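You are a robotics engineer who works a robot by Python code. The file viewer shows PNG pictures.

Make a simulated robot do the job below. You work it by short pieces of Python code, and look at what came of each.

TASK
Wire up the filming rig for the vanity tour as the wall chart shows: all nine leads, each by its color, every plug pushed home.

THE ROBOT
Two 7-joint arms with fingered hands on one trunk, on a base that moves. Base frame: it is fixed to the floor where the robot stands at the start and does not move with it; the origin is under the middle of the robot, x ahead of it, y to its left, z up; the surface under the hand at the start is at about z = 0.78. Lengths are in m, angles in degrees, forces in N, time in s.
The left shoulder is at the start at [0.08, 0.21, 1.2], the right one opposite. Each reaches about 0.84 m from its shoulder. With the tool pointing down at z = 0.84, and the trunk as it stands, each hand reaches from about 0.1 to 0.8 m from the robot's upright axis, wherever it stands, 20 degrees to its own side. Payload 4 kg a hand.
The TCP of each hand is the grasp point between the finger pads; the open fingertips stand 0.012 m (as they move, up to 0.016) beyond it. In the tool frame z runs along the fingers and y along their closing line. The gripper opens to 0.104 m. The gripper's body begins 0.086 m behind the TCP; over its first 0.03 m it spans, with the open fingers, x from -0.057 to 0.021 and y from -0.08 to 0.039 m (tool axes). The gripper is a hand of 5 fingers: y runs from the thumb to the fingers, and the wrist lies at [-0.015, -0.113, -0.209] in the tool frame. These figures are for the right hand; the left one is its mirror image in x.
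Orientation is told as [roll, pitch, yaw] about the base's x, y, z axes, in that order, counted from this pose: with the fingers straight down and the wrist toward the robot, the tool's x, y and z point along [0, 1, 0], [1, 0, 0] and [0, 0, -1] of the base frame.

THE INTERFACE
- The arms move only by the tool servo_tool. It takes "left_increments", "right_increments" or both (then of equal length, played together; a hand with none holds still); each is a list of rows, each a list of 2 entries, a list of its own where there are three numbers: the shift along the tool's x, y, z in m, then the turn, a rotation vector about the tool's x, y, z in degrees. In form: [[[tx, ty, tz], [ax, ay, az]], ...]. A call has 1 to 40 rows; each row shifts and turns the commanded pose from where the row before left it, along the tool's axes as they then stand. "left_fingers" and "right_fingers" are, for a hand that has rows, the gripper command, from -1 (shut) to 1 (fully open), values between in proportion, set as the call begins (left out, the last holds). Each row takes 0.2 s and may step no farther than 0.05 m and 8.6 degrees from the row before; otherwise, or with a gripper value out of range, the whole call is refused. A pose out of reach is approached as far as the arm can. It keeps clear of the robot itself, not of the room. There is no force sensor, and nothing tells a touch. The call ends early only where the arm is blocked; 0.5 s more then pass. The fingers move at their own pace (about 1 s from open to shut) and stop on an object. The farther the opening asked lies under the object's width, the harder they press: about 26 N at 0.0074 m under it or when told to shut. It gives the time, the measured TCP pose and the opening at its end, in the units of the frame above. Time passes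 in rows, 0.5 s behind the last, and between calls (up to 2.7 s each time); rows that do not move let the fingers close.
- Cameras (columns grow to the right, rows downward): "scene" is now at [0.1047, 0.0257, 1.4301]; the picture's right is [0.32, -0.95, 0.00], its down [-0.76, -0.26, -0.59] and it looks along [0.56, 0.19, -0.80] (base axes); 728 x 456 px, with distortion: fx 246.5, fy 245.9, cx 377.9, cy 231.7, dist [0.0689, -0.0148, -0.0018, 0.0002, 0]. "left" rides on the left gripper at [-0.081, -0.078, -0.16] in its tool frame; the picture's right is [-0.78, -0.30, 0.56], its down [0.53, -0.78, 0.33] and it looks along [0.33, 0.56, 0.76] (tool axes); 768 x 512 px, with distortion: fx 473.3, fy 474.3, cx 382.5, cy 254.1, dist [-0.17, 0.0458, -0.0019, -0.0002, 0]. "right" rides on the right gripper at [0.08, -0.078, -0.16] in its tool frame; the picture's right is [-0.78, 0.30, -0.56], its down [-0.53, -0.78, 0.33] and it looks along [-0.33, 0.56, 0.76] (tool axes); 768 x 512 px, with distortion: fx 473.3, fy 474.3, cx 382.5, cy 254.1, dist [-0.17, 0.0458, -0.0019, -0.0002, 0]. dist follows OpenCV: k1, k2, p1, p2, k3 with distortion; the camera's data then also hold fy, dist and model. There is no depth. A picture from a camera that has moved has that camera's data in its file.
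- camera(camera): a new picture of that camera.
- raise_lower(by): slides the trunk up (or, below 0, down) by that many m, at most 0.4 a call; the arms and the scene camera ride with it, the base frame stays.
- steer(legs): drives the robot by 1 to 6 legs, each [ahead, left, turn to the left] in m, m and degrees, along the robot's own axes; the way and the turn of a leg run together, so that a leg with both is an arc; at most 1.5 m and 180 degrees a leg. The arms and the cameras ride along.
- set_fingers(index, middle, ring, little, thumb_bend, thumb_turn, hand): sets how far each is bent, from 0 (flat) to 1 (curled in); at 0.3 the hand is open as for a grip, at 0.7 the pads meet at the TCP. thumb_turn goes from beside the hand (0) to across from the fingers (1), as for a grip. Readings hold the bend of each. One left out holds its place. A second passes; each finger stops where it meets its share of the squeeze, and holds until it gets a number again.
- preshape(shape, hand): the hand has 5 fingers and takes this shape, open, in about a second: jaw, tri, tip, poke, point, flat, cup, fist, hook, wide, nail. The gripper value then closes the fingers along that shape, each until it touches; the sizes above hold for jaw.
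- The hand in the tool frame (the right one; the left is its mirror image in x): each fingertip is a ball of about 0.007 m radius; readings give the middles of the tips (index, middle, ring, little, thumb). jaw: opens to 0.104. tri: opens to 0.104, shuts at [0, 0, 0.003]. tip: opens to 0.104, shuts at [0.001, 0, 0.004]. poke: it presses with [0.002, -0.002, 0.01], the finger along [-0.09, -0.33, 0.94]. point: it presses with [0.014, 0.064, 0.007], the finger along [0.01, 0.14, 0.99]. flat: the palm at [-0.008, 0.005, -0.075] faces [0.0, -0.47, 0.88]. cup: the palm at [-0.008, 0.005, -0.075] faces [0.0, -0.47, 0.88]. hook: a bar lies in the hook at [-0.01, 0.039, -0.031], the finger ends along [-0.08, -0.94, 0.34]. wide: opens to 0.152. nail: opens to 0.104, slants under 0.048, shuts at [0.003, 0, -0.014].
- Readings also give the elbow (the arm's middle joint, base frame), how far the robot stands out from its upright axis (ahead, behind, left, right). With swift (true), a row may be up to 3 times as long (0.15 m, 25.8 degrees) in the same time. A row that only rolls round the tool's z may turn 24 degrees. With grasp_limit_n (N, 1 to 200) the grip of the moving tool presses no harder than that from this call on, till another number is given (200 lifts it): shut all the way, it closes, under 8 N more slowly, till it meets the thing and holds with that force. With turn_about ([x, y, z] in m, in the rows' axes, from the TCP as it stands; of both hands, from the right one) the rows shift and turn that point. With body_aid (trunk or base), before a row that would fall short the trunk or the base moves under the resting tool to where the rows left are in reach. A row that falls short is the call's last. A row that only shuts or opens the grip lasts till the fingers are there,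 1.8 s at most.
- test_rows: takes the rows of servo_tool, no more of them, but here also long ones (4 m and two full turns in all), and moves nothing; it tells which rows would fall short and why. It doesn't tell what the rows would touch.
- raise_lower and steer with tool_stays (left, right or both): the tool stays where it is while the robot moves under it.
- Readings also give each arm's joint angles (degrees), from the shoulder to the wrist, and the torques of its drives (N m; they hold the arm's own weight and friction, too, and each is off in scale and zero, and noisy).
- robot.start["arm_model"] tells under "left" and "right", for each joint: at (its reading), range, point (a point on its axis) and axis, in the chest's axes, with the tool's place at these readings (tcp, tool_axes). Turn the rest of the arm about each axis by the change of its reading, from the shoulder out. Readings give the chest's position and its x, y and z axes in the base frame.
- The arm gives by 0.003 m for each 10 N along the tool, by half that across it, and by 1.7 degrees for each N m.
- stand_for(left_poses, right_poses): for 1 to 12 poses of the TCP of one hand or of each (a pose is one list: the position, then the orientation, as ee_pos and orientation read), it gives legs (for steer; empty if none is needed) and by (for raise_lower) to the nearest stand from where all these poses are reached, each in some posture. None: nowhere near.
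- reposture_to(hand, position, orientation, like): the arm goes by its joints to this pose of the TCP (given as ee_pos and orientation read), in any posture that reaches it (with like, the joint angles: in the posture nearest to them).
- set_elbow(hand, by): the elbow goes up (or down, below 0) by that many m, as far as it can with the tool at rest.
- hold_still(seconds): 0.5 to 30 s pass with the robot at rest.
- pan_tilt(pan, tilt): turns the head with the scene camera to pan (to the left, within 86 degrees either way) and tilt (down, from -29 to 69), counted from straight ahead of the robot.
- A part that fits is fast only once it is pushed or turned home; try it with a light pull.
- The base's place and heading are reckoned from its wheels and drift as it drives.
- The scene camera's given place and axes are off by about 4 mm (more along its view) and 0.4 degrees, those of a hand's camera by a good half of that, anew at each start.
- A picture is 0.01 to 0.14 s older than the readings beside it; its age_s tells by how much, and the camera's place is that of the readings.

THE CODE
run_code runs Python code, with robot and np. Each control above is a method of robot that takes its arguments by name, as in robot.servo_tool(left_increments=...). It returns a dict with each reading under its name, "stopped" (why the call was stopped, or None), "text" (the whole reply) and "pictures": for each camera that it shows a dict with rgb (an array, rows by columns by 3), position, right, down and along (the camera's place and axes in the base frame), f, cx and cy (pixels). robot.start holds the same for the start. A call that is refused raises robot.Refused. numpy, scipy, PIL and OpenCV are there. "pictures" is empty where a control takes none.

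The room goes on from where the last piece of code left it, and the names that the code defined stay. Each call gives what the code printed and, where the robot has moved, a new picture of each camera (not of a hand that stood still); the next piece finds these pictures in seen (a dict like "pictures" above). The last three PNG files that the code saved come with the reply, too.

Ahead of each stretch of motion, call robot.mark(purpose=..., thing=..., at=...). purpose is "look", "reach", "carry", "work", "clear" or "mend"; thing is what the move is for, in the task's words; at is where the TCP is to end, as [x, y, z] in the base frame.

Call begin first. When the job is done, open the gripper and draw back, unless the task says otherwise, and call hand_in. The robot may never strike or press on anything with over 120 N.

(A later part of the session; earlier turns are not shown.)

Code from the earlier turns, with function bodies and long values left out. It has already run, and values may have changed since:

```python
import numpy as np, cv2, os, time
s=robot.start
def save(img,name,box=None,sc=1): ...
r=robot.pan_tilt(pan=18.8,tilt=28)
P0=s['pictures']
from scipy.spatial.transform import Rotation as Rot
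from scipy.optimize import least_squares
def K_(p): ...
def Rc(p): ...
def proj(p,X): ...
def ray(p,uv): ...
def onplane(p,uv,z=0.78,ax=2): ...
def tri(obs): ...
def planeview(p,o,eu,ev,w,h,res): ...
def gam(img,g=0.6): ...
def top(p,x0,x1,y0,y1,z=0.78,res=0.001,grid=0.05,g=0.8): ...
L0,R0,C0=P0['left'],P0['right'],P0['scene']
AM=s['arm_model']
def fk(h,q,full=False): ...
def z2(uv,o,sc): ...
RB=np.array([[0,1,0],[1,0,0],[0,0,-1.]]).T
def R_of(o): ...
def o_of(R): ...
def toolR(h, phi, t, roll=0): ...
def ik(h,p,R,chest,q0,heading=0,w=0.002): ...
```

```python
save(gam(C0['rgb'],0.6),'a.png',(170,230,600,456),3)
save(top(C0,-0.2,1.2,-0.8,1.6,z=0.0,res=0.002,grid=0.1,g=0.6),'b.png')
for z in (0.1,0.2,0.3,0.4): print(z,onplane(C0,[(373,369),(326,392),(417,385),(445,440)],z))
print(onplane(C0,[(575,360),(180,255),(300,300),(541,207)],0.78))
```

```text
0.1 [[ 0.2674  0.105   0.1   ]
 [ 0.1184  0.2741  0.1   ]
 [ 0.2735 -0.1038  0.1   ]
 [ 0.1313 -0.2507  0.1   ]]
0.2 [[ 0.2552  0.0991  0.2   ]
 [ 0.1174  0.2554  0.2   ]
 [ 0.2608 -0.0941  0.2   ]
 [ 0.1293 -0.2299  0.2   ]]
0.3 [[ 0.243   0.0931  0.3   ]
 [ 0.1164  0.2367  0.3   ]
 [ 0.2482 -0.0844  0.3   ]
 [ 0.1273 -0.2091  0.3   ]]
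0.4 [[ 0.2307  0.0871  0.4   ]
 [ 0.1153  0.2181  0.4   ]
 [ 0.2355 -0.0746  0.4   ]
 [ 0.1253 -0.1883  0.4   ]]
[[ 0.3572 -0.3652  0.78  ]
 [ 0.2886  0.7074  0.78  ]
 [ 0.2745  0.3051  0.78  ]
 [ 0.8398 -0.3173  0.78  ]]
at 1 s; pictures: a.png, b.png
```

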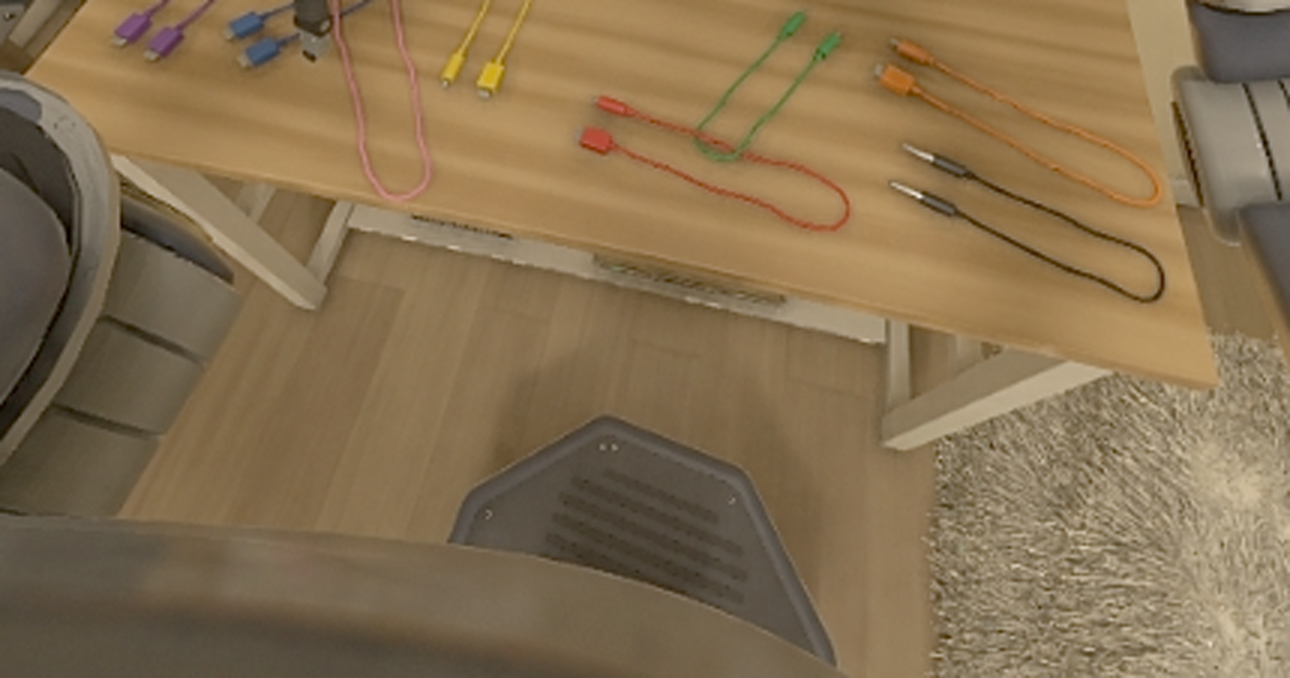

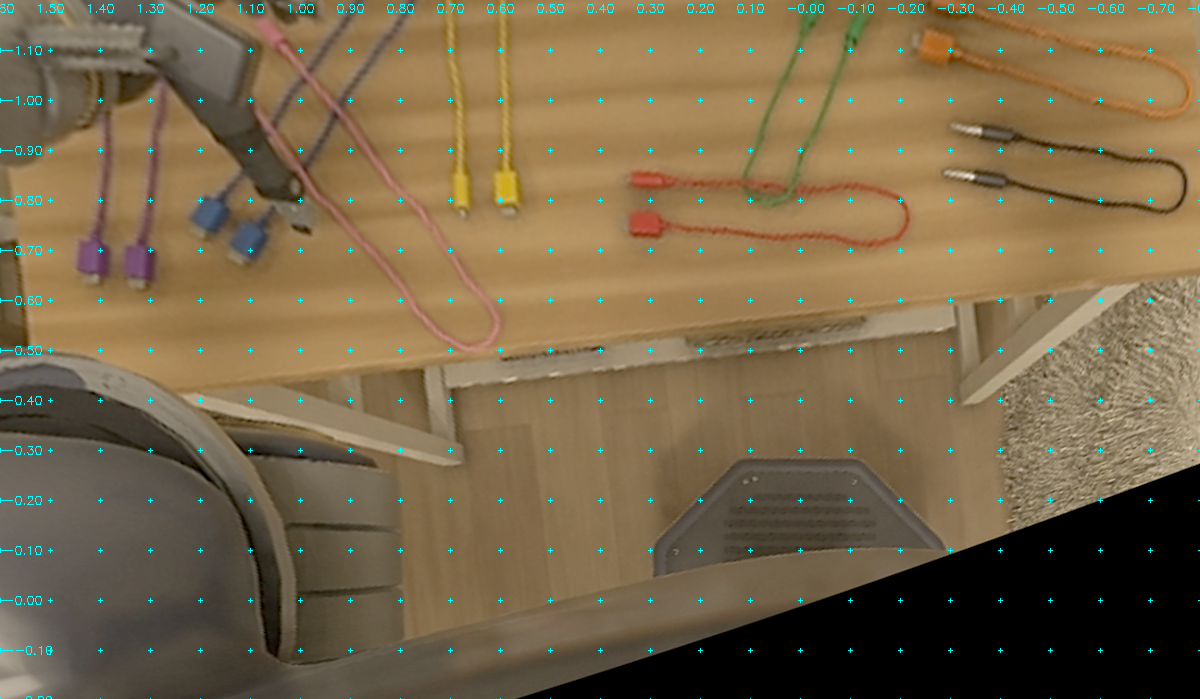

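```python
from scipy.interpolate import PchipInterpolator
from scipy.spatial.transform import Slerp
import pickle
ST={'r':r}
def upd(r):
    ST['r']=r
    if r.get('stopped'): print('STOPPED:',r['stopped'])
    return r
def pose(h,r=None):
    r=r or ST['r']; return np.array(r[h+'_ee_pos'],float),R_of(r[h+'_orientation'])
def brief(h,r=None):
    r=r or ST['r']
    print(h,'t',r['clock'],'pos',r[h+'_ee_pos'],'ori',r[h+'_orientation'],'w',r[h+'_width'],'q',r[h+'_joint angles'])
def ang(A,B): return np.degrees(Rot.from_matrix(A.T@B).magnitude())
def path(start,wps,step=0.04,astep=7.5,n=None,ease=True):
    W=[start]+list(wps); P=np.array([w[0] for w in W],float); Rs=[w[1] for w in W]
    c=np.array([max(np.linalg.norm(P[i+1]-P[i])/(W[i+1][2] if len(W[i+1])>2 else step),ang(Rs[i],Rs[i+1])/astep,1e-3) for i in range(len(W)-1)])
    T=np.r_[0,np.cumsum(c)]
    f=PchipInterpolator(T,P) if len(W)>2 else (lambda t: P[0]+np.outer(t/T[-1],P[1]-P[0]))
    sl=Slerp(T,Rot.from_matrix(np.array(Rs)))
    m=n or max(1,int(np.ceil(T[-1]+(1 if ease and T[-1]>2 else 0))))
    while True:
        w=np.ones(m)
        if ease and m>3: w[0]=0.6;w[-1]=0.45
        tt=np.clip(np.cumsum(w)/w.sum()*T[-1],0,T[-1])
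        Q=f(tt);RR=sl(tt).as_matrix()
        p,R=P[0],Rs[0];rows=[];ok=True
        for q,Rq in zip(Q,RR):
            t=R.T@(q-p);a=np.degrees(Rot.from_matrix(R.T@Rq).as_rotvec())
            if np.linalg.norm(t)>0.0495 or np.linalg.norm(a)>8.5: ok=False
            rows.append([t.tolist(),a.tolist()]);p,R=q,Rq
        if ok: return rows
        m+=1
def go(h,wps,fingers=None,test=False,extra=0,step=0.04,astep=7.5,other=None,ofingers=None,**kw):
    o='left' if h=='right' else 'right'
    rows=path(pose(h),wps,step,astep); a={}
    if other:
        ro=path(pose(o),other); n=max(len(ro),len(rows))
        rows=path(pose(h),wps,step,astep,n=n); ro=path(pose(o),other,n=n)
        Z=[[0,0,0],[0,0,0]]
        n=max(len(ro),len(rows)); rows+= [Z]*(n-len(rows)); ro+=[Z]*(n-len(ro)+extra)
        a[o+'_increments']=ro
        if ofingers is not None and not test: a[o+'_fingers']=ofingers
    rows=rows+[[[0,0,0],[0,0,0]]]*extra
    a[h+'_increments']=rows
    if test:
        print(len(rows),'rows:',robot.test_rows(**a)['text'][:700]);return
    if fingers is not None: a[h+'_fingers']=fingers
    r=upd(robot.servo_tool(**a,**kw))
    p,R=pose(h); print('rows',len(rows),'err mm',((p-wps[-1][0])*1000).round(1),'deg',round(ang(R,wps[-1][1]),2)); brief(h)
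    return r
def gv(w): return float(np.clip(w/0.052-1,-1,1))
PICS=[]
def snap(c,tag=''):
    rr=robot.camera(camera=c); p=dict(rr['pictures'][c]); p['cam']=c;p['tag']=tag;p['id']=len(PICS);p['stand']=STAND[0]
    if 'left_ee_pos' in rr: ST['r']=rr
    p['r']={k:v for k,v in ST['r'].items() if k!='pictures'}
    PICS.append(p);return p
STAND=[0]
TH=6.5
def TB(u,v,z=0): 
    c,sn=np.cos(np.radians(TH)),np.sin(np.radians(TH)); return np.array([u*c-v*sn,u*sn+v*c,z])
def BT(X):
    X=np.array(X,float);c,sn=np.cos(np.radians(TH)),np.sin(np.radians(TH)); return np.stack([X[...,0]*c+X[...,1]*sn,-X[...,0]*sn+X[...,1]*c,X[...,2]],-1)
q0={h:np.array(AM[h]['at']) for h in AM}
for v in (-0.1,-0.03,0.05,0.15,0.3,0.5):
    q,e1,e2,m=ik('left',[0.74-0.14,v,0.817],toolR('left',0,25),np.array([0,0,1.2]),[10,45,30,60,-60,-70,120])
    print('left insert',v,q.round(0),round(e1,4),round(e2,1),round(m))
for u,v,phi in((0.703,-0.06,-101),(0.66,-0.05,-101)):
    q,e1,e2,m=ik('left',[u-0.14,v-0.02,0.79],toolR('left',phi,25),np.array([0,0,1.2]),[10,45,30,60,-60,-70,20])
    print('left pick',v,q.round(0),round(e1,4),round(e2,1),round(m))
    q,e1,e2,m=ik('left',[u-0.14,v-0.02,0.79],toolR('left',phi,25),np.array([0,0,1.2]),q0['left'])
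    print('left pick',v,q.round(0),round(e1,4),round(e2,1),round(m))
rr=robot.camera(camera='left');print(rr.keys())
```

```text
left insert -0.1 [-45.  70.  19.   2. -61. -83. 151.] 0.0128 4.2 0
left insert -0.03 [-48.  63.  49.  20. -87. -83. 139.] 0.0 0.0 18
left insert 0.05 [-51.  52.  50.  45. -81. -79. 123.] 0.0 0.0 36
left insert 0.15 [-46.  42.  46.  61. -70. -77. 109.] 0.0 0.0 38
left insert 0.3 [-31.  36.  46.  71. -59. -68.  91.] 0.0 0.0 47
left insert 0.5 [ -3.  44.  51.  60. -51. -51.  65.] 0.0 0.0 58
left pick -0.06 [-18.  30.  -9.  65.  17. -52.  19.] 0.0 0.0 63
left pick -0.06 [-52.  37.  52.  65.  -0. -55.  -5.] 0.0 0.0 55
left pick -0.05 [-13.  22. -16.  76.  16. -55.  23.] 0.0 0.0 60
left pick -0.05 [-47.  24.  32.  76.   8. -58.   8.] 0.0 0.0 57
dict_keys(['stopped', 'text', 'taken', 'pictures'])
at 1 s; pictures: none, as the robot has not moved
```

```python
def mount(p,h):
    tp,R=pose(h,s); return R.T@(p['position']-tp), R.T@Rc(p)
MNT={h:mount(P0[h],h) for h in('left','right')}
print(MNT)
def virt(h,p,R):
    c=dict(P0[h]);t,M=MNT[h];c['position']=p+R@t;B=R@M;c['right'],c['down'],c['along']=B.T;return c
def lookpose(h,campos,target,Rnom,uv=None):
    uv=uv or ((300,190) if h=='right' else (465,190))
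    t,M=MNT[h]; c=virt(h,np.zeros(3),Rnom); d0=ray(c,uv)[0]; d=np.array(target)-campos;d/=np.linalg.norm(d)
    ax=np.cross(d0,d);a=np.arctan2(np.linalg.norm(ax),d0@d)
    R=Rot.from_rotvec(ax/np.linalg.norm(ax)*a).as_matrix()@Rnom
    return np.array(campos)-R@t,R
pw,Rw=lookpose('right',np.array([0.30,-0.27,1.01]),[0.61,0.07,0.817],R_of([0,-25,55]))
print(pw,o_of(Rw)); print(ik('right',pw,Rw,np.array([0,0,1.2]),q0['right']))
print('wrist',pw+Rw@[-0.015,-0.113,-0.209])
c=virt('right',pw,Rw);print(proj(c,[[0.614,0.15,0.817],[0.614,-0.02,0.817],[0.56,-0.08,0.785]]))
go('right',[(pw,Rw)],test=True)
```

```text
{'left': (array([-0.0803, -0.0781, -0.1588]), array([[-0.7752,  0.5357,  0.3348],
       [-0.2952, -0.7757,  0.5578],
       [ 0.5585,  0.3336,  0.7595]])), 'right': (array([ 0.0806, -0.0793, -0.1599]), array([[-0.7756, -0.5348, -0.3353],
       [ 0.2948, -0.7766,  0.5567],
       [-0.5581,  0.3329,  0.76  ]]))}
[ 0.4513 -0.1935  0.912 ] [ -0.5236 -30.0791  55.7777]
(array([ 62.8701,  14.8396, -38.4118, 100.3665,  73.7382, -87.3683, -65.3547]), np.float64(6.584383818266549e-06), np.float64(0.0009086732638409446), np.float64(27.631681168432067))
wrist [ 0.3482 -0.3684  1.0364]
[[277.7657 145.6949]
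 [337.7564 253.3931]
 [298.5858 322.3205]]
10 rows: every row is in reach
right fingertips at the last pose, as now bent (base frame): [[0.474, -0.148, 0.939], [0.489, -0.157, 0.939], [0.502, -0.168, 0.942], [0.507, -0.186, 0.958], [0.422, -0.236, 0.881]]
at 1 s; pictures: scene
```

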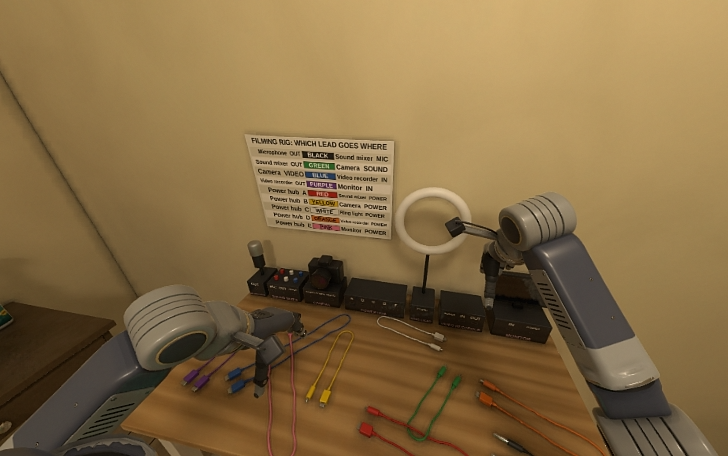

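```python
pw,Rw=lookpose('right',np.array([0.27,-0.32,1.01]),[0.61,0.07,0.817],R_of([0,-25,55]))
for k in('scene','left','right'):
    p=dict(P0[k]);p.update(cam=k,tag='start',id=len(PICS),stand=0,r={a:b for a,b in s.items() if a!='pictures'});PICS.append(p)
robot.mark(purpose="reach",thing="white lead",at=[0.70,0.02,0.86])
go('right',[(pw,Rw)])
snap('right','wait0')
r=upd(robot.steer(legs=[[0.139,0.028,6.4]]));STAND[0]=1
r=upd(robot.pan_tilt(pan=5,tilt=50))
r=upd(robot.preshape(shape='tip',hand='left'))
print(r['text'])
```

```text
rows 10 err mm [-0.5 -0.6  0.8] deg 0.3
right t 3.9 pos [0.4212, -0.2378, 0.9188] ori [-0.5, -32.5, 56.6] w 0.1038 q [58.0, 13.0, -18.9, 99.7, 76.8, -101.1, -70.9]
clock: 8.1
left_ee_pos: [0.45, 0.3715, 1.0345]
left_orientation: [-0.2, 0.1, 6.6]
left_width: 0.1019
left_shape: tip
left_bend: [0.31, 0.9, 0.92, 0.92, 0.3, 0.97]
left_fingertips: [[0.0004, 0.0559, 0.0037], [0.0089, -0.0023, -0.0426], [0.0247, -0.0072, -0.0499], [0.0365, -0.008, -0.0557], [0.0005, -0.0583, 0.0025]]
left_joint angles: [-88.8, -64.1, 118.4, 136.0, 68.4, -96.6, 29.6]
left_joint torques: [0.1, -6.23, 2.57, -0.61, -0.43, 0.63, -0.26]
left_elbow: [0.1434, 0.5166, 1.0609]
right_ee_pos: [0.5861, -0.1528, 0.92]
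right_orientation: [-0.4, -32.4, 63.1]
right_width: 0.1038
right_shape: jaw
right_bend: [0.3, 0.3, 0.3, 0.3, 0.3, 0.97]
right_fingertips: [[0.0053, 0.0581, 0.003], [-0.0107, 0.0599, 0.004], [-0.0275, 0.0594, -0.0002], [-0.0427, 0.0573, -0.0192], [0.0001, -0.0593, 0.0018]]
right_joint angles: [58.0, 13.1, -18.9, 99.8, 76.7, -101.1, -70.8]
right_joint torques: [-0.23, 5.26, 0.11, 6.11, 0.78, 0.47, 0.04]
right_elbow: [0.2719, -0.2035, 0.9027]
trunk travel left (down, up): [-0.575, 0.265]
robot x, y, heading: [0.1408, 0.0369, 6.4]
stands out: [0.487, 0.27, 0.55, 0.478]
chest position: [0.1438, 0.0381, 1.2002]
chest axes: [[0.9935, 0.1139, -0.0014], [-0.1139, 0.9935, -0.0004], [0.0013, 0.0005, 1.0]]
head pan, tilt: [5.0, 50.1]
at 8 s; pictures: scene, right, left
```

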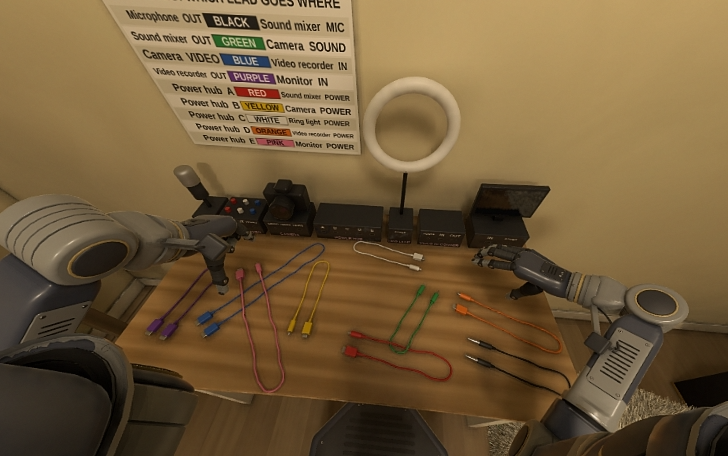

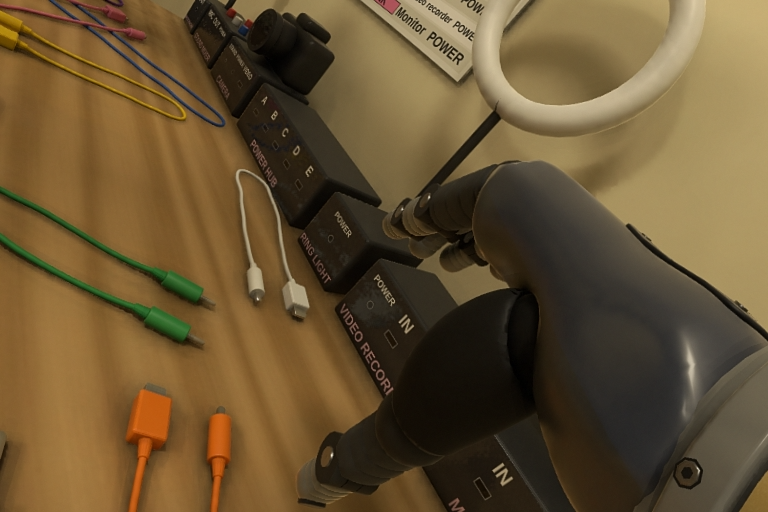

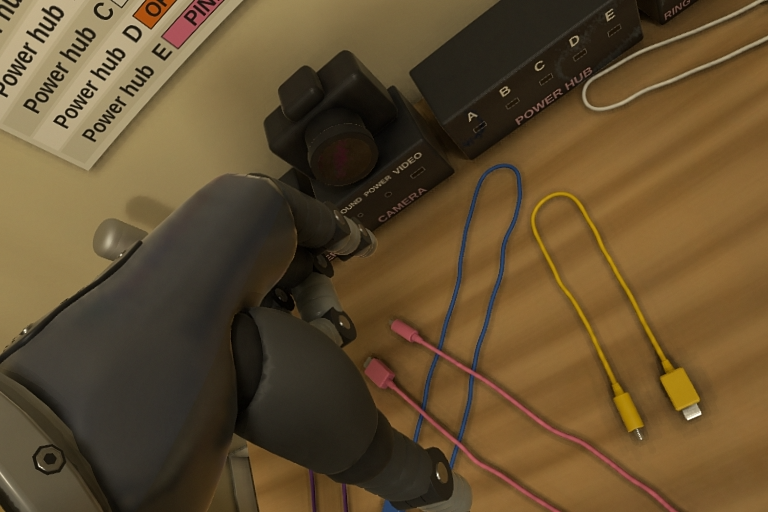

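```python
a=snap('scene','s1');b=snap('left','s1');c=snap('right','s1')
ZT=0.779;UF=0.754
def topT(p,u0,u1,v0,v1,z=None,res=0.001,grid=0.05,g=0.75):
    z=ZT+0.004 if z is None else z
    w=int(round((v1-v0)/res));h=int(round((u1-u0)/res))
    im=gam(planeview(p,TB(u1,v1,z),TB(0,-1),TB(-1,0),w,h,res),g).copy()
    if grid:
        for x in np.arange(np.ceil(u0/grid)*grid,u1,grid):
            v=int(round((u1-x)/res)); cv2.putText(im,'%.2f'%x,(2,v+4),0,0.4,(0,255,255),1)
            for y in np.arange(np.ceil(v0/grid)*grid,v1,grid):
                cv2.drawMarker(im,(int(round((v1-y)/res)),v),(0,255,255),0,5,1)
        for y in np.arange(np.ceil(v0/grid)*grid,v1,grid):
            cv2.putText(im,'%.2f'%y,(int(round((v1-y)/res))-14,12),0,0.4,(0,255,255),1)
    return im
def faceT(p,v0,v1,z0=0.77,z1=0.86,u=None,res=0.0005,grid=0.02,g=0.5):
    u=UF if u is None else u
    w=int(round((v1-v0)/res));h=int(round((z1-z0)/res))
    im=gam(planeview(p,TB(u,v1,z1),TB(0,-1),[0,0,-1],w,h,res),g).copy()
    if grid:
        for z in np.arange(np.ceil(z0/grid)*grid,z1,grid):
            v=int(round((z1-z)/res)); cv2.putText(im,'%.2f'%z,(8,v+4),0,0.35,(0,255,255),1);cv2.line(im,(0,v),(6,v),(0,255,255),1)
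        for y in np.arange(np.ceil(v0/grid)*grid,v1,grid):
            x=int(round((v1-y)/res));cv2.line(im,(x,0),(x,5),(0,255,255),1);cv2.putText(im,'%.2f'%y,(x-12,15),0,0.33,(0,255,255),1)
    return im
save(topT(a,0.28,0.8,-0.45,0.72),'a.png')
save(np.vstack([faceT(PICS[i],-0.2,0.46) for i in (1,2,3,5,6)]),'b.png')
```

```text
at 8 s; pictures: a.png, b.png
```

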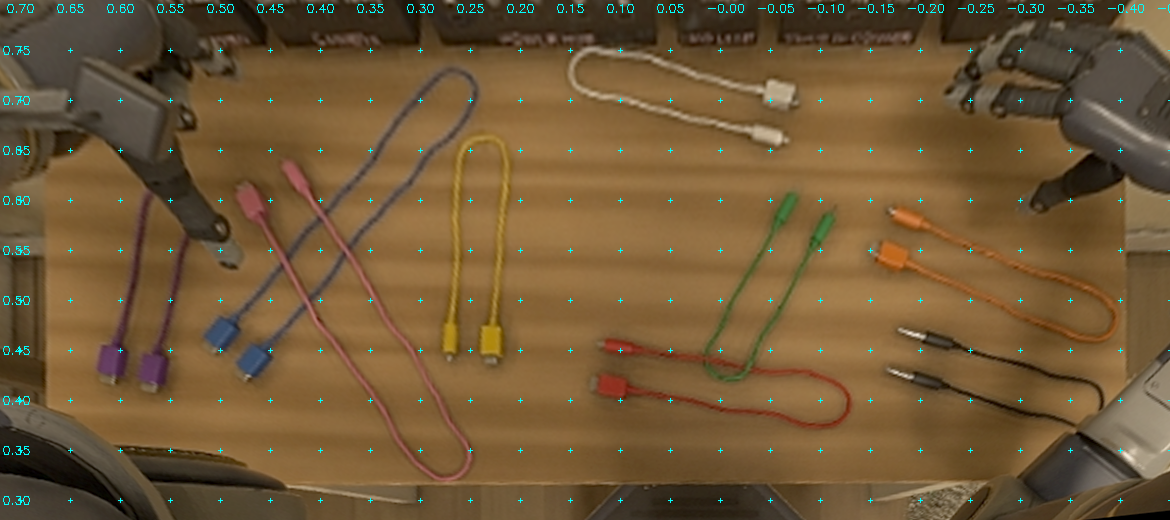

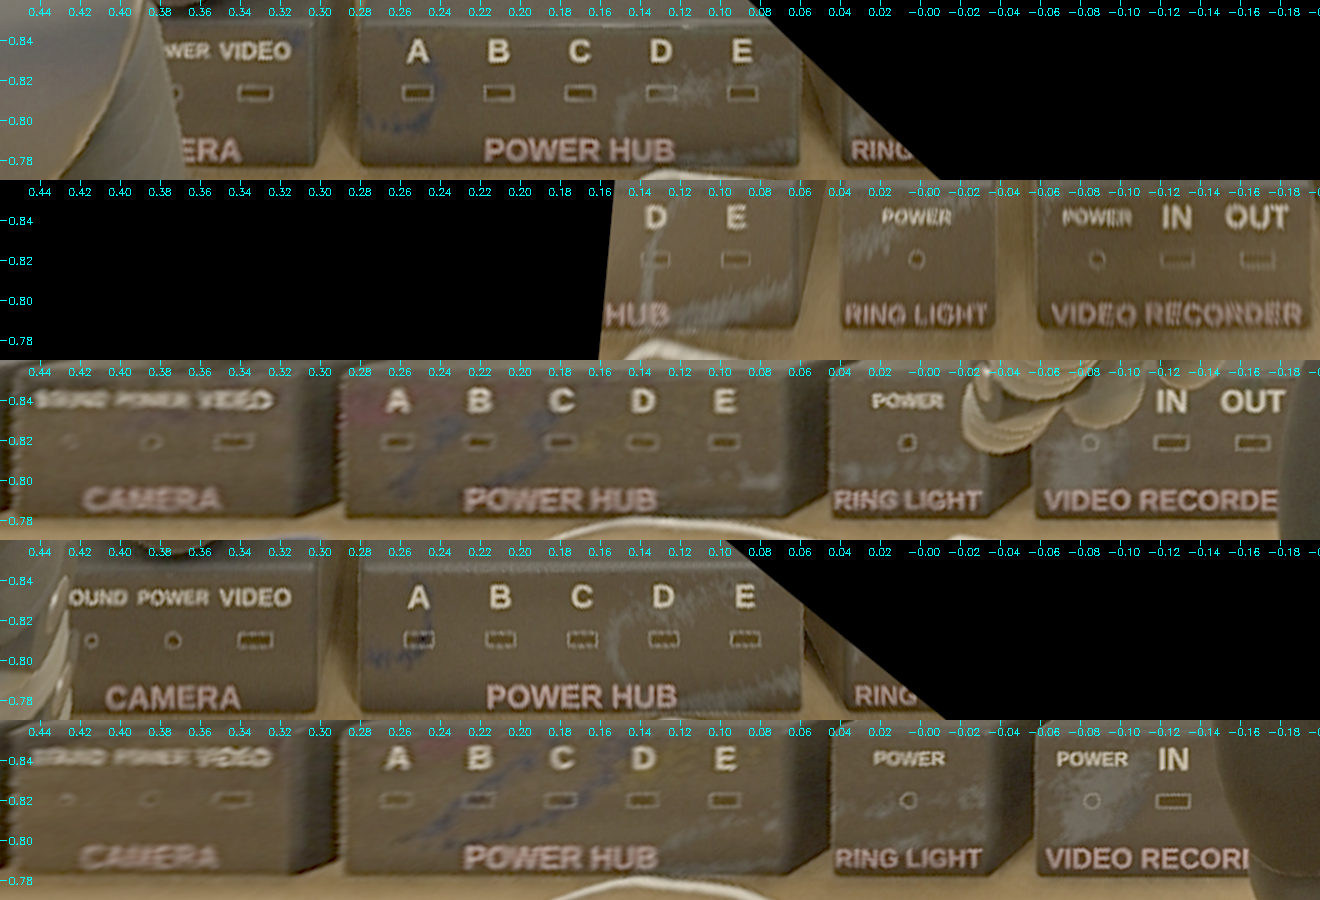

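```python
def TR(h,phi,t,roll=0): return toolR(h,phi+TH,t,roll)
R=TR('left',-99,20)
wp=[(TB(0.62,0.08,0.95),Slerp([0,1],Rot.from_matrix([pose('left')[1],R]))(0.7).as_matrix()),(TB(0.695,-0.058,0.865),R)]
go('left',wp,test=True)
robot.mark(purpose="reach",thing="white lead, flat plug",at=TB(0.705,-0.06,0.79).tolist())
r=go('left',wp,fingers=gv(0.032))
print(r['left_fingertips'],r['left_bend'],r['left_elbow'],r['right_elbow'],r['chest position'])
a=snap('left','hover');b=snap('right','hover')
```

```text
13 rows: left hand would fall short: row 3, 4, 5, 6, 7, 8, 9, 10, 11, 12, 13 (row 3: joint 1, 2 at its end (1 is at the shoulder); short by 0.006 m and 0.0 degrees; another posture of the arm reaches the last pose; with body_aid the robot looks for a place from which the rows are in reach)
left fingertips at the last pose, as now bent (base frame): [[0.753, 0.017, 0.861], [0.695, 0.044, 0.902], [0.691, 0.062, 0.903], [0.69, 0.074, 0.905], [0.638, 0.023, 0.862]]
rows 13 err mm [-193.6  275.7  147. ] deg 16.78
left t 9.9 pos [0.5035, 0.2967, 1.012] ori [-4.6, 0.1, 4.2] w 0.0294 q [-106.6, -66.5, 108.6, 133.1, 58.3, -91.2, 46.5]
[[-0.0016, 0.0154, 0.0019], [0.0084, -0.0041, -0.0478], [0.0252, -0.0064, -0.0562], [0.0364, -0.0077, -0.0631], [-0.0007, -0.0181, 0.0015]] [0.65, 0.93, 0.96, 0.97, 0.6, 1.0] [0.2281, 0.5245, 1.0761] [0.2708, -0.2053, 0.9013] [0.1429, 0.0371, 1.1983]
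at 10 s; pictures: scene, left
```

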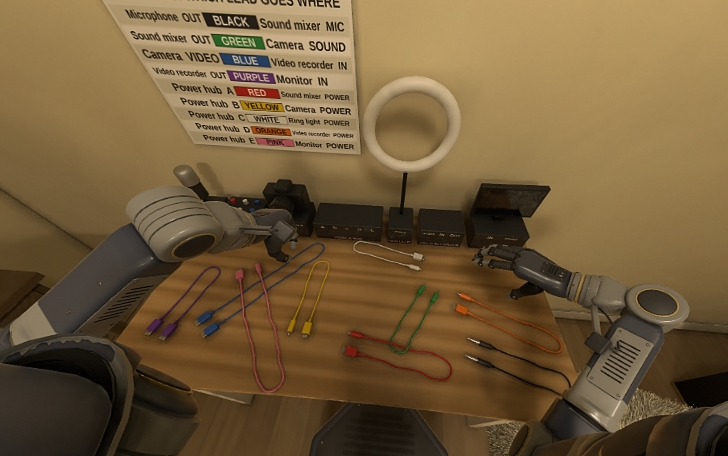

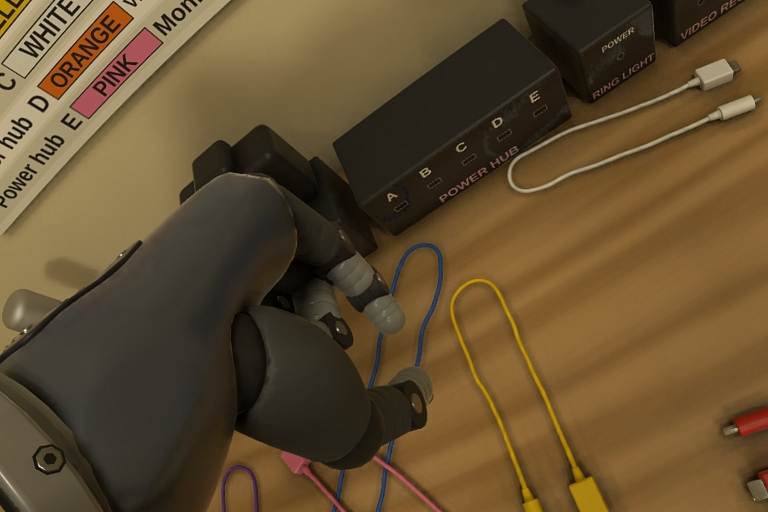

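```python
def chest(r=None):
    r=r or ST['r']; return np.array(r['chest position']),np.array(r['chest axes']).T
def fkw(h,q,full=False):
    c,A=chest(); o=fk(h,q,True)
    return (c+A@o[0],A@o[1],c+o[2]@A.T)
def ikw(h,p,R,q0,w=0.002):
    c,A=chest(); return ik(h,A.T@(p-c),A.T@R,np.zeros(3),np.array(q0,float),w=w)
qn=np.array(ST['r']['left_joint angles'])
print(fkw('left',qn)[0],pose('left')[0])
for tp,phi,t in (((0.55,0.12,0.98),-97,10),((0.62,0.02,0.93),-99,20),((0.66,-0.03,0.91),-99,20)):
  for seed in ([-45,35,45,90,10,-70,10],[-10,30,0,90,20,-70,20],[20,40,-40,90,30,-70,30]):
    q,e1,e2,m=ikw('left',TB(*tp),TR('left',phi,t),seed,w=0.0002)
    print(tp,q.round(0),round(e1,4),round(m))
    print('   ',[ (BT(fkw('left',qn+(q-qn)*a)[0]).round(2).tolist()) for a in (0.2,0.4,0.6,0.8)],'elbow',[BT(fkw('left',qn+(q-qn)*a)[2][3]).round(2).tolist() for a in (0.5,0.75,1)])
```

```text
[0.501  0.2955 1.0134] [0.5035 0.2967 1.012 ]
(0.55, 0.12, 0.98) [ -62.   37.   59.  128.  -19. -109.  -18.] 0.0 6
    [[0.51, 0.25, 0.94], [0.49, 0.23, 0.9], [0.49, 0.18, 0.88], [0.51, 0.14, 0.91]] elbow [[0.2, 0.31, 0.91], [0.22, 0.17, 0.9], [0.29, 0.07, 0.95]]
(0.55, 0.12, 0.98) [  27.   29.  -44.  128.   21. -108.   30.] 0.0 7
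    [[0.42, 0.24, 0.88], [0.37, 0.14, 0.85], [0.41, 0.05, 0.9], [0.48, 0.04, 0.95]] elbow [[0.13, 0.29, 0.92], [0.23, 0.23, 0.9], [0.33, 0.3, 0.93]]
(0.55, 0.12, 0.98) [ 50.  56. -77. 128.  41. -92.  57.] 0.0 19
    [[0.41, 0.18, 0.88], [0.39, 0.03, 0.92], [0.45, -0.04, 1.03], [0.51, -0.02, 1.07]] elbow [[0.18, 0.25, 0.9], [0.33, 0.26, 0.92], [0.37, 0.43, 1.03]]
(0.62, 0.02, 0.93) [-45.  26.  31. 107.   1. -90.  10.] 0.0 25
    [[0.51, 0.25, 0.92], [0.48, 0.21, 0.84], [0.49, 0.13, 0.82], [0.54, 0.06, 0.85]] elbow [[0.18, 0.33, 0.92], [0.21, 0.22, 0.9], [0.3, 0.14, 0.92]]
(0.62, 0.02, 0.93) [ -3.  24. -20. 107.  14. -88.  27.] 0.0 27
    [[0.46, 0.25, 0.88], [0.41, 0.17, 0.82], [0.43, 0.06, 0.82], [0.52, 0.0, 0.87]] elbow [[0.14, 0.32, 0.92], [0.21, 0.23, 0.9], [0.33, 0.23, 0.92]]
(0.62, 0.02, 0.93) [ 24.  35. -57. 107.  25. -82.  44.] 0.0 33
    [[0.43, 0.22, 0.87], [0.39, 0.09, 0.83], [0.44, -0.02, 0.88], [0.53, -0.06, 0.94]] elbow [[0.14, 0.29, 0.91], [0.26, 0.23, 0.9], [0.37, 0.31, 0.95]]
(0.66, -0.03, 0.91) [-44.  31.  26.  93.  -2. -81.  14.] 0.0 34
    [[0.52, 0.25, 0.91], [0.49, 0.21, 0.82], [0.5, 0.11, 0.78], [0.56, 0.02, 0.82]] elbow [[0.18, 0.32, 0.91], [0.22, 0.2, 0.9], [0.32, 0.12, 0.93]]
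(0.66, -0.03, 0.91) [ -6.  31. -26.  93.  13. -79.  34.] 0.0 36
    [[0.47, 0.24, 0.87], [0.42, 0.15, 0.79], [0.45, 0.02, 0.8], [0.54, -0.05, 0.85]] elbow [[0.15, 0.31, 0.92], [0.24, 0.22, 0.9], [0.36, 0.22, 0.93]]
(0.66, -0.03, 0.91) [ 13.  41. -55.  93.  24. -74.  48.] 0.0 41
    [[0.45, 0.22, 0.86], [0.4, 0.08, 0.81], [0.44, -0.06, 0.86], [0.54, -0.11, 0.91]] elbow [[0.16, 0.28, 0.91], [0.28, 0.22, 0.9], [0.4, 0.29, 0.96]]
at 10 s; pictures: none, as the robot has not moved
```

```python
R=TR('left',-99,20); tp=TB(0.61,0.03,0.955)
q,e1,e2,m=ikw('left',tp,R,[-10,28,-10,115,12,-95,22],w=0.0002);print(q.round(0),m)
robot.mark(purpose="reach",thing="white lead, flat plug",at=TB(0.705,-0.06,0.79).tolist())
try:
    r=upd(robot.reposture_to(hand='left',position=tp.tolist(),orientation=o_of(R).tolist(),like=q.tolist()))
    brief('left');print(r['left_elbow'],r['chest position'])
    a=snap('left','way');b=snap('right','way')
    save(gam(b['rgb']),'a.png')
except robot.Refused as e: print(e)
```

```text
[ -3.  26. -18. 111.  15. -94.  27.] 21.333811814095426
it found no way there; nothing moved
at 10 s; pictures: scene
```

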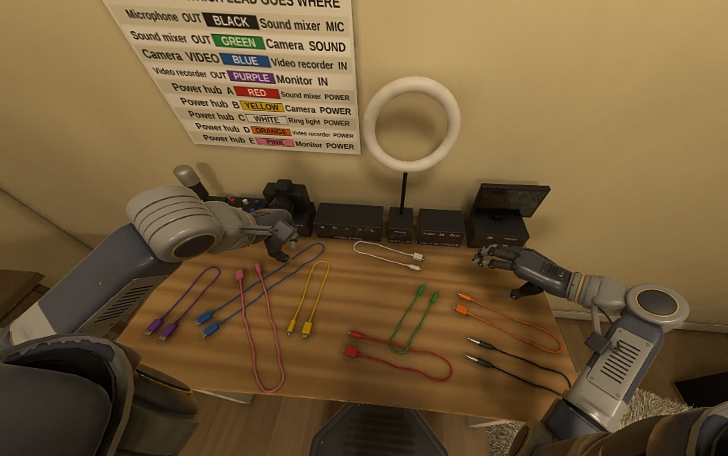

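```python
rg=np.array(AM['left']['range']);rng=np.random.default_rng(0)
p0=pose('left')[0];cands=[]
for k in range(20000):
    q=np.array([rng.uniform(-70,40),rng.uniform(8,60),0,rng.uniform(80,135),rng.uniform(-40,60),rng.uniform(-100,-40),rng.uniform(-30,80)]);q[2]=-q[0]+rng.uniform(-45,15)
    p,Rq,J=fkw('left',q);t=BT(p)
    if not(0.5<t[0]<0.66 and -0.02<t[1]<0.25 and 0.89<t[2]<1.0): continue
    a=ang(Rq,R)
    if a>45: continue
    zs=np.array([fkw('left',qn+(q-qn)*x)[0] for x in np.linspace(0,1,9)])
    sink=min(t[2],p0[2])-zs[:,2].min()
    if sink<0.04 and zs[:,2].min()>0.87: cands.append((a/200+np.linalg.norm(t-[0.68,-0.05,0.89]),q,t,a,sink))
cands.sort(key=lambda c:c[0])
for c in cands[:8]: print(round(c[0],3),c[1].round(0),c[2].round(3),round(c[3]),round(c[4],3),o_of(fkw('left',c[1])[1]).round(0))
```

```text
0.258 [-67.  10.  72. 117.  26. -76.   6.] [0.602 0.09  0.923] 19 0.033 [-36.  -8.   6.]
0.289 [-62.  10.  72. 115.  30. -71. -11.] [0.63  0.125 0.93 ] 21 0.036 [-28. -19.   2.]
0.447 [-62.  14.  71. 120.  -5. -75. -21.] [0.62  0.239 0.907] 30 0.027 [  7. -12.   3.]
0.5 [-65.  11.  64. 128. -22. -84.   5.] [0.584 0.246 0.937] 37 0.037 [  2. -12.  23.]
at 10 s; pictures: none, as the robot has not moved
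```

```python
robot.mark(purpose="reach",thing="white lead, flat plug",at=TB(0.705,-0.06,0.79).tolist())
for c in cands[:2]:
    q=c[1];p,Rq,_=fkw('left',q)
    try:
        r=upd(robot.reposture_to(hand='left',position=p.tolist(),orientation=o_of(Rq).tolist(),like=q.tolist()))
        brief('left');print(r['left_elbow'],r['chest position'])
        a=snap('left','way');b=snap('right','way')
        save(gam(b['rgb']),'a.png');break
    except robot.Refused as e: print(e)
```

```text
left t 13.1 pos [0.5882, 0.1568, 0.9236] ori [-35.9, -7.3, 5.6] w 0.0326 q [-67.9, 8.7, 71.6, 117.4, 26.4, -76.2, 6.6]
[0.1963, 0.2113, 0.9042] [0.1435, 0.0356, 1.1991]
at 13 s; pictures: scene, left, a.png
```

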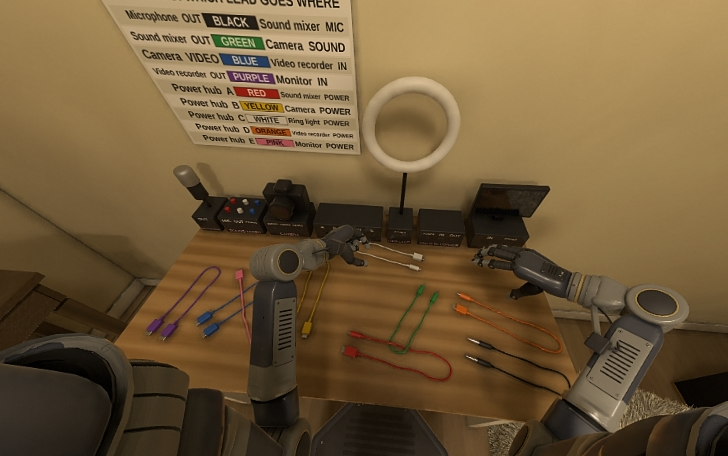

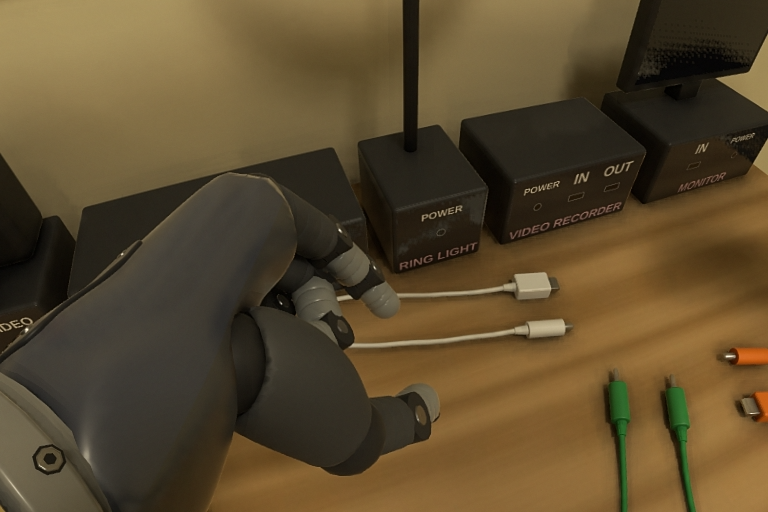

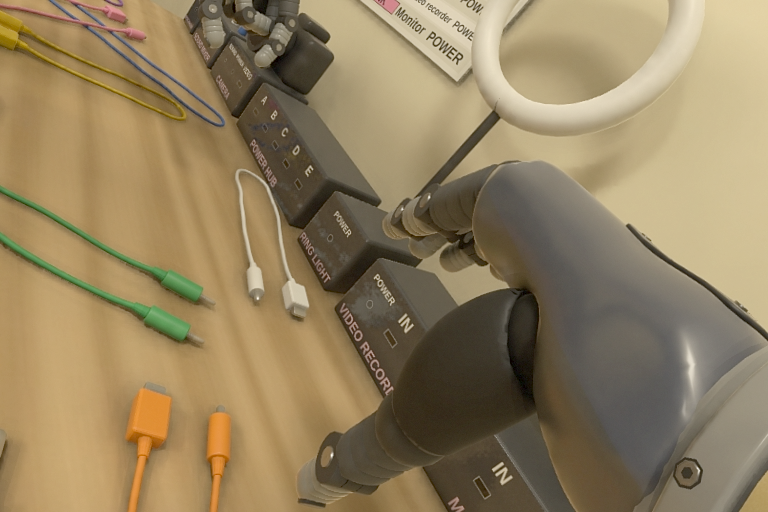

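```python
Z=[[0,0,0],[0,0,0]]
def go(h,wps,fingers=None,test=False,extra=0,step=0.04,astep=7.5,other=None,ofingers=None,force=False,quiet=False,start=None,**kw):
    o='left' if h=='right' else 'right'
    st=start or pose(h)
    rows=path(st,wps,step,astep); a={}
    if other:
        ro=path(pose(o),other); n=max(len(ro),len(rows))
        rows=path(st,wps,step,astep,n=n); ro=path(pose(o),other,n=n)
        n=max(len(ro),len(rows)); rows+= [Z]*(n-len(rows)); ro+=[Z]*(n-len(ro)+extra)
        a[o+'_increments']=ro
    rows=rows+[Z]*extra
    a[h+'_increments']=rows
    tx=robot.test_rows(**a)['text']
    if test: print(len(rows),tx[:600]);return
    if 'every row is in reach' not in tx and not force: raise RuntimeError('test failed: '+tx[:600])
    if other and ofingers is not None: a[o+'_fingers']=ofingers
    if fingers is not None: a[h+'_fingers']=fingers
    r=upd(robot.servo_tool(**a,**kw))
    p,R=pose(h)
    print('rows',len(rows),'err(uvz) mm',(BT(p-wps[-1][0])*1000).round(1),'deg',round(ang(R,wps[-1][1]),2),'| uvz',BT(p).round(4),'w',r[h+'_width'],'q',np.round(r[h+'_joint angles']).astype(int).tolist(),'elb',BT(r[h+'_elbow']).round(2),'t',r['clock'])
    return r
R=TR('left',-99,20)
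r=go('left',[(TB(0.690,-0.055,0.85),R)])
print(r['left_fingertips'])
a=snap('left','hover');b=snap('right','hover')
save(gam(b['rgb']),'a.png')
```

```text
rows 6 err(uvz) mm [-0.   1.5 -2.3] deg 0.33 | uvz [ 0.69   -0.0535  0.8477] w 0.0325 q [-59, 38, 52, 79, -11, -66, 2] elb [0.3  0.07 0.95] t 15.4
[[-0.0002, 0.0234, 0.0043], [0.009, -0.0044, -0.0471], [0.0254, -0.0067, -0.0554], [0.0366, -0.0084, -0.0625], [0.0, -0.0233, 0.003]]
at 15 s; pictures: scene, left, a.png
```

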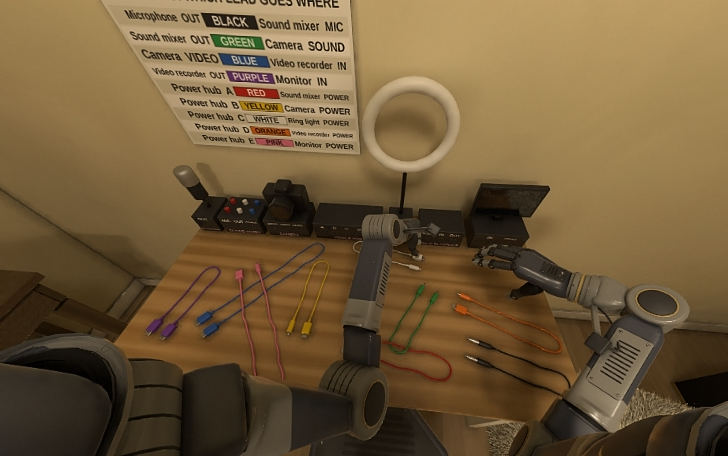

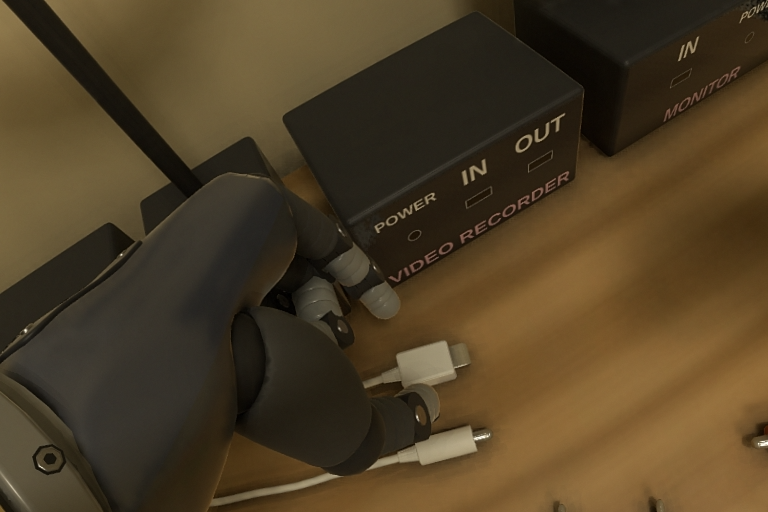

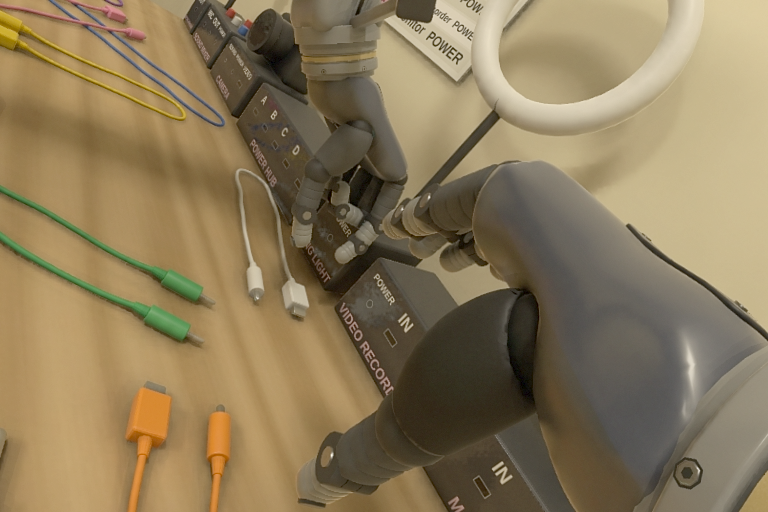

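```python
RT=Rot.from_euler('z',TH,degrees=True).as_matrix()
CAL={c:np.zeros(6) for c in('left','right','scene')}   # camera-frame dt, drot
STC={0:np.zeros(3),1:np.zeros(3)}                      # du,dv,dyaw (reported table frame -> true table frame)
def standM(k,x=None):
    x=STC[k] if x is None else x
    Rz=Rot.from_euler('z',x[2]).as_matrix(); piv=np.array([0.754,0.1,0])
    return Rz@RT.T, piv-Rz@piv+np.array([x[0],x[1],0])
def camT(p,cal=None,stc=None,dp=None):
    # camera dict in true table frame
    cal=CAL[p['cam']] if cal is None else cal
    dp=p.get('dp',np.zeros(6)) if dp is None else dp
    A,t=standM(p['stand'],stc); B=p.get('_R')
    if B is None: B=p['_R']=Rc(p)
    c={k:p[k] for k in('f','fy','cx','cy','dist','rgb')}
    c['position']=A@(p['position']+B@(cal[:3]+dp[:3]))+t
    B=A@B@Rot.from_rotvec(cal[3:]+dp[3:]).as_matrix()
    c['right'],c['down'],c['along']=B.T;c['_R']=B
    return c
_Rc0=lambda p:(lambda u:u[0]@u[2])(np.linalg.svd(np.array([p['right'],p['down'],p['along']],float).T))
def Rc(p): return p['_R'] if '_R' in p else _Rc0(p)
def rect(c,v,z,hw,hh,res=0.00025):
    w=2*int(hw/res)+1;h=2*int(hh/res)+1
    return planeview(c,[UF,v+(w//2)*res,z+(h//2)*res],[0,-1,0],[0,0,-1],w,h,res)
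def bp(im,s1=1.5,s2=10):
    g=np.sqrt(im.astype(np.float32).mean(2)+1); return cv2.GaussianBlur(g,(0,0),s1)-cv2.GaussianBlur(g,(0,0),s2)
def peak(m):
    _,mx,_,(x,y)=cv2.minMaxLoc(m)
    if 0<x<m.shape[1]-1 and 0<y<m.shape[0]-1:
        dx=0.5*(m[y,x-1]-m[y,x+1])/(m[y,x-1]-2*m[y,x]+m[y,x+1]);dy=0.5*(m[y-1,x]-m[y+1,x])/(m[y-1,x]-2*m[y,x]+m[y+1,x])
        return mx,x+dx,y+dy
    return 0,x,y
LM={}
def addlm(n,pid,v,z,hw,hh):
    c=camT(PICS[pid]); LM[n]=dict(v=v,z=z,hw=hw,hh=hh,T=bp(rect(c,v,z,hw+0.005,hh+0.005))[20:-20,20:-20].copy(),src=pid)
def match(p,n,srch=0.012,res=0.00025):
    l=LM[n];c=camT(p)
    uv=proj(c,[[UF,l['v']+a*l['hw'],l['z']+b*l['hh']] for a in(-1,1) for b in(-1,1)])
    H,W=p['rgb'].shape[:2]
    if uv.min()<2 or uv[:,0].max()>W-3 or uv[:,1].max()>H-3 or c['position'][0]>UF-0.02: return None
    I=bp(rect(c,l['v'],l['z'],l['hw']+srch,l['hh']+srch));m=cv2.matchTemplate(I,l['T'],cv2.TM_CCOEFF_NORMED)
    sc,x,y=peak(m); v=l['v']-(x-(m.shape[1]-1)/2)*res; z=l['z']-(y-(m.shape[0]-1)/2)*res
    return sc,proj(c,[UF,v,z])[0],v,z
for p in PICS: print(p['id'],p['cam'],p['tag'],p['stand'],BT(p['position']).round(3))
def faceW(p,v0,v1,z0=0.77,z1=0.86,res=0.0005,g=0.5,grid=0.02):
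    w=int(round((v1-v0)/res));h=int(round((z1-z0)/res))
    im=gam(planeview(camT(p),[UF,v1,z1],[0,-1,0],[0,0,-1],w,h,res),g).copy()
    for z in np.arange(np.ceil(z0/grid)*grid,z1,grid):
        v=int(round((z1-z)/res)); cv2.putText(im,'%.3f'%z,(8,v+4),0,0.35,(0,255,255),1);cv2.line(im,(0,v),(6,v),(0,255,255),1)
    for y in np.arange(np.ceil(v0/grid)*grid,v1,grid):
        x=int(round((v1-y)/res));cv2.line(im,(x,0),(x,5),(0,255,255),1);cv2.putText(im,'%.2f'%y,(x-12,15),0,0.33,(0,255,255),1)
    return im
save(np.vstack([faceW(PICS[i],-0.38,0.28) for i in (7,9,11,2)]),'a.png')
```

```text
0 scene start 0 [0.107 0.014 1.43 ]
1 left start 0 [0.291 0.187 1.192]
2 right start 0 [ 0.514 -0.038  1.272]
3 right wait0 0 [ 0.229 -0.349  1.011]
4 scene s1 1 [0.255 0.028 1.435]
5 left s1 1 [0.412 0.238 1.193]
6 right s1 1 [ 0.413 -0.3    1.012]
7 left hover 1 [0.454 0.174 1.178]
8 right hover 1 [ 0.413 -0.301  1.012]
9 left way 1 [0.502 0.119 1.088]
10 right way 1 [ 0.413 -0.301  1.012]
11 left hover 1 [ 0.609 -0.062  1.022]
12 right hover 1 [ 0.413 -0.302  1.012]
at 15 s; pictures: a.png
```

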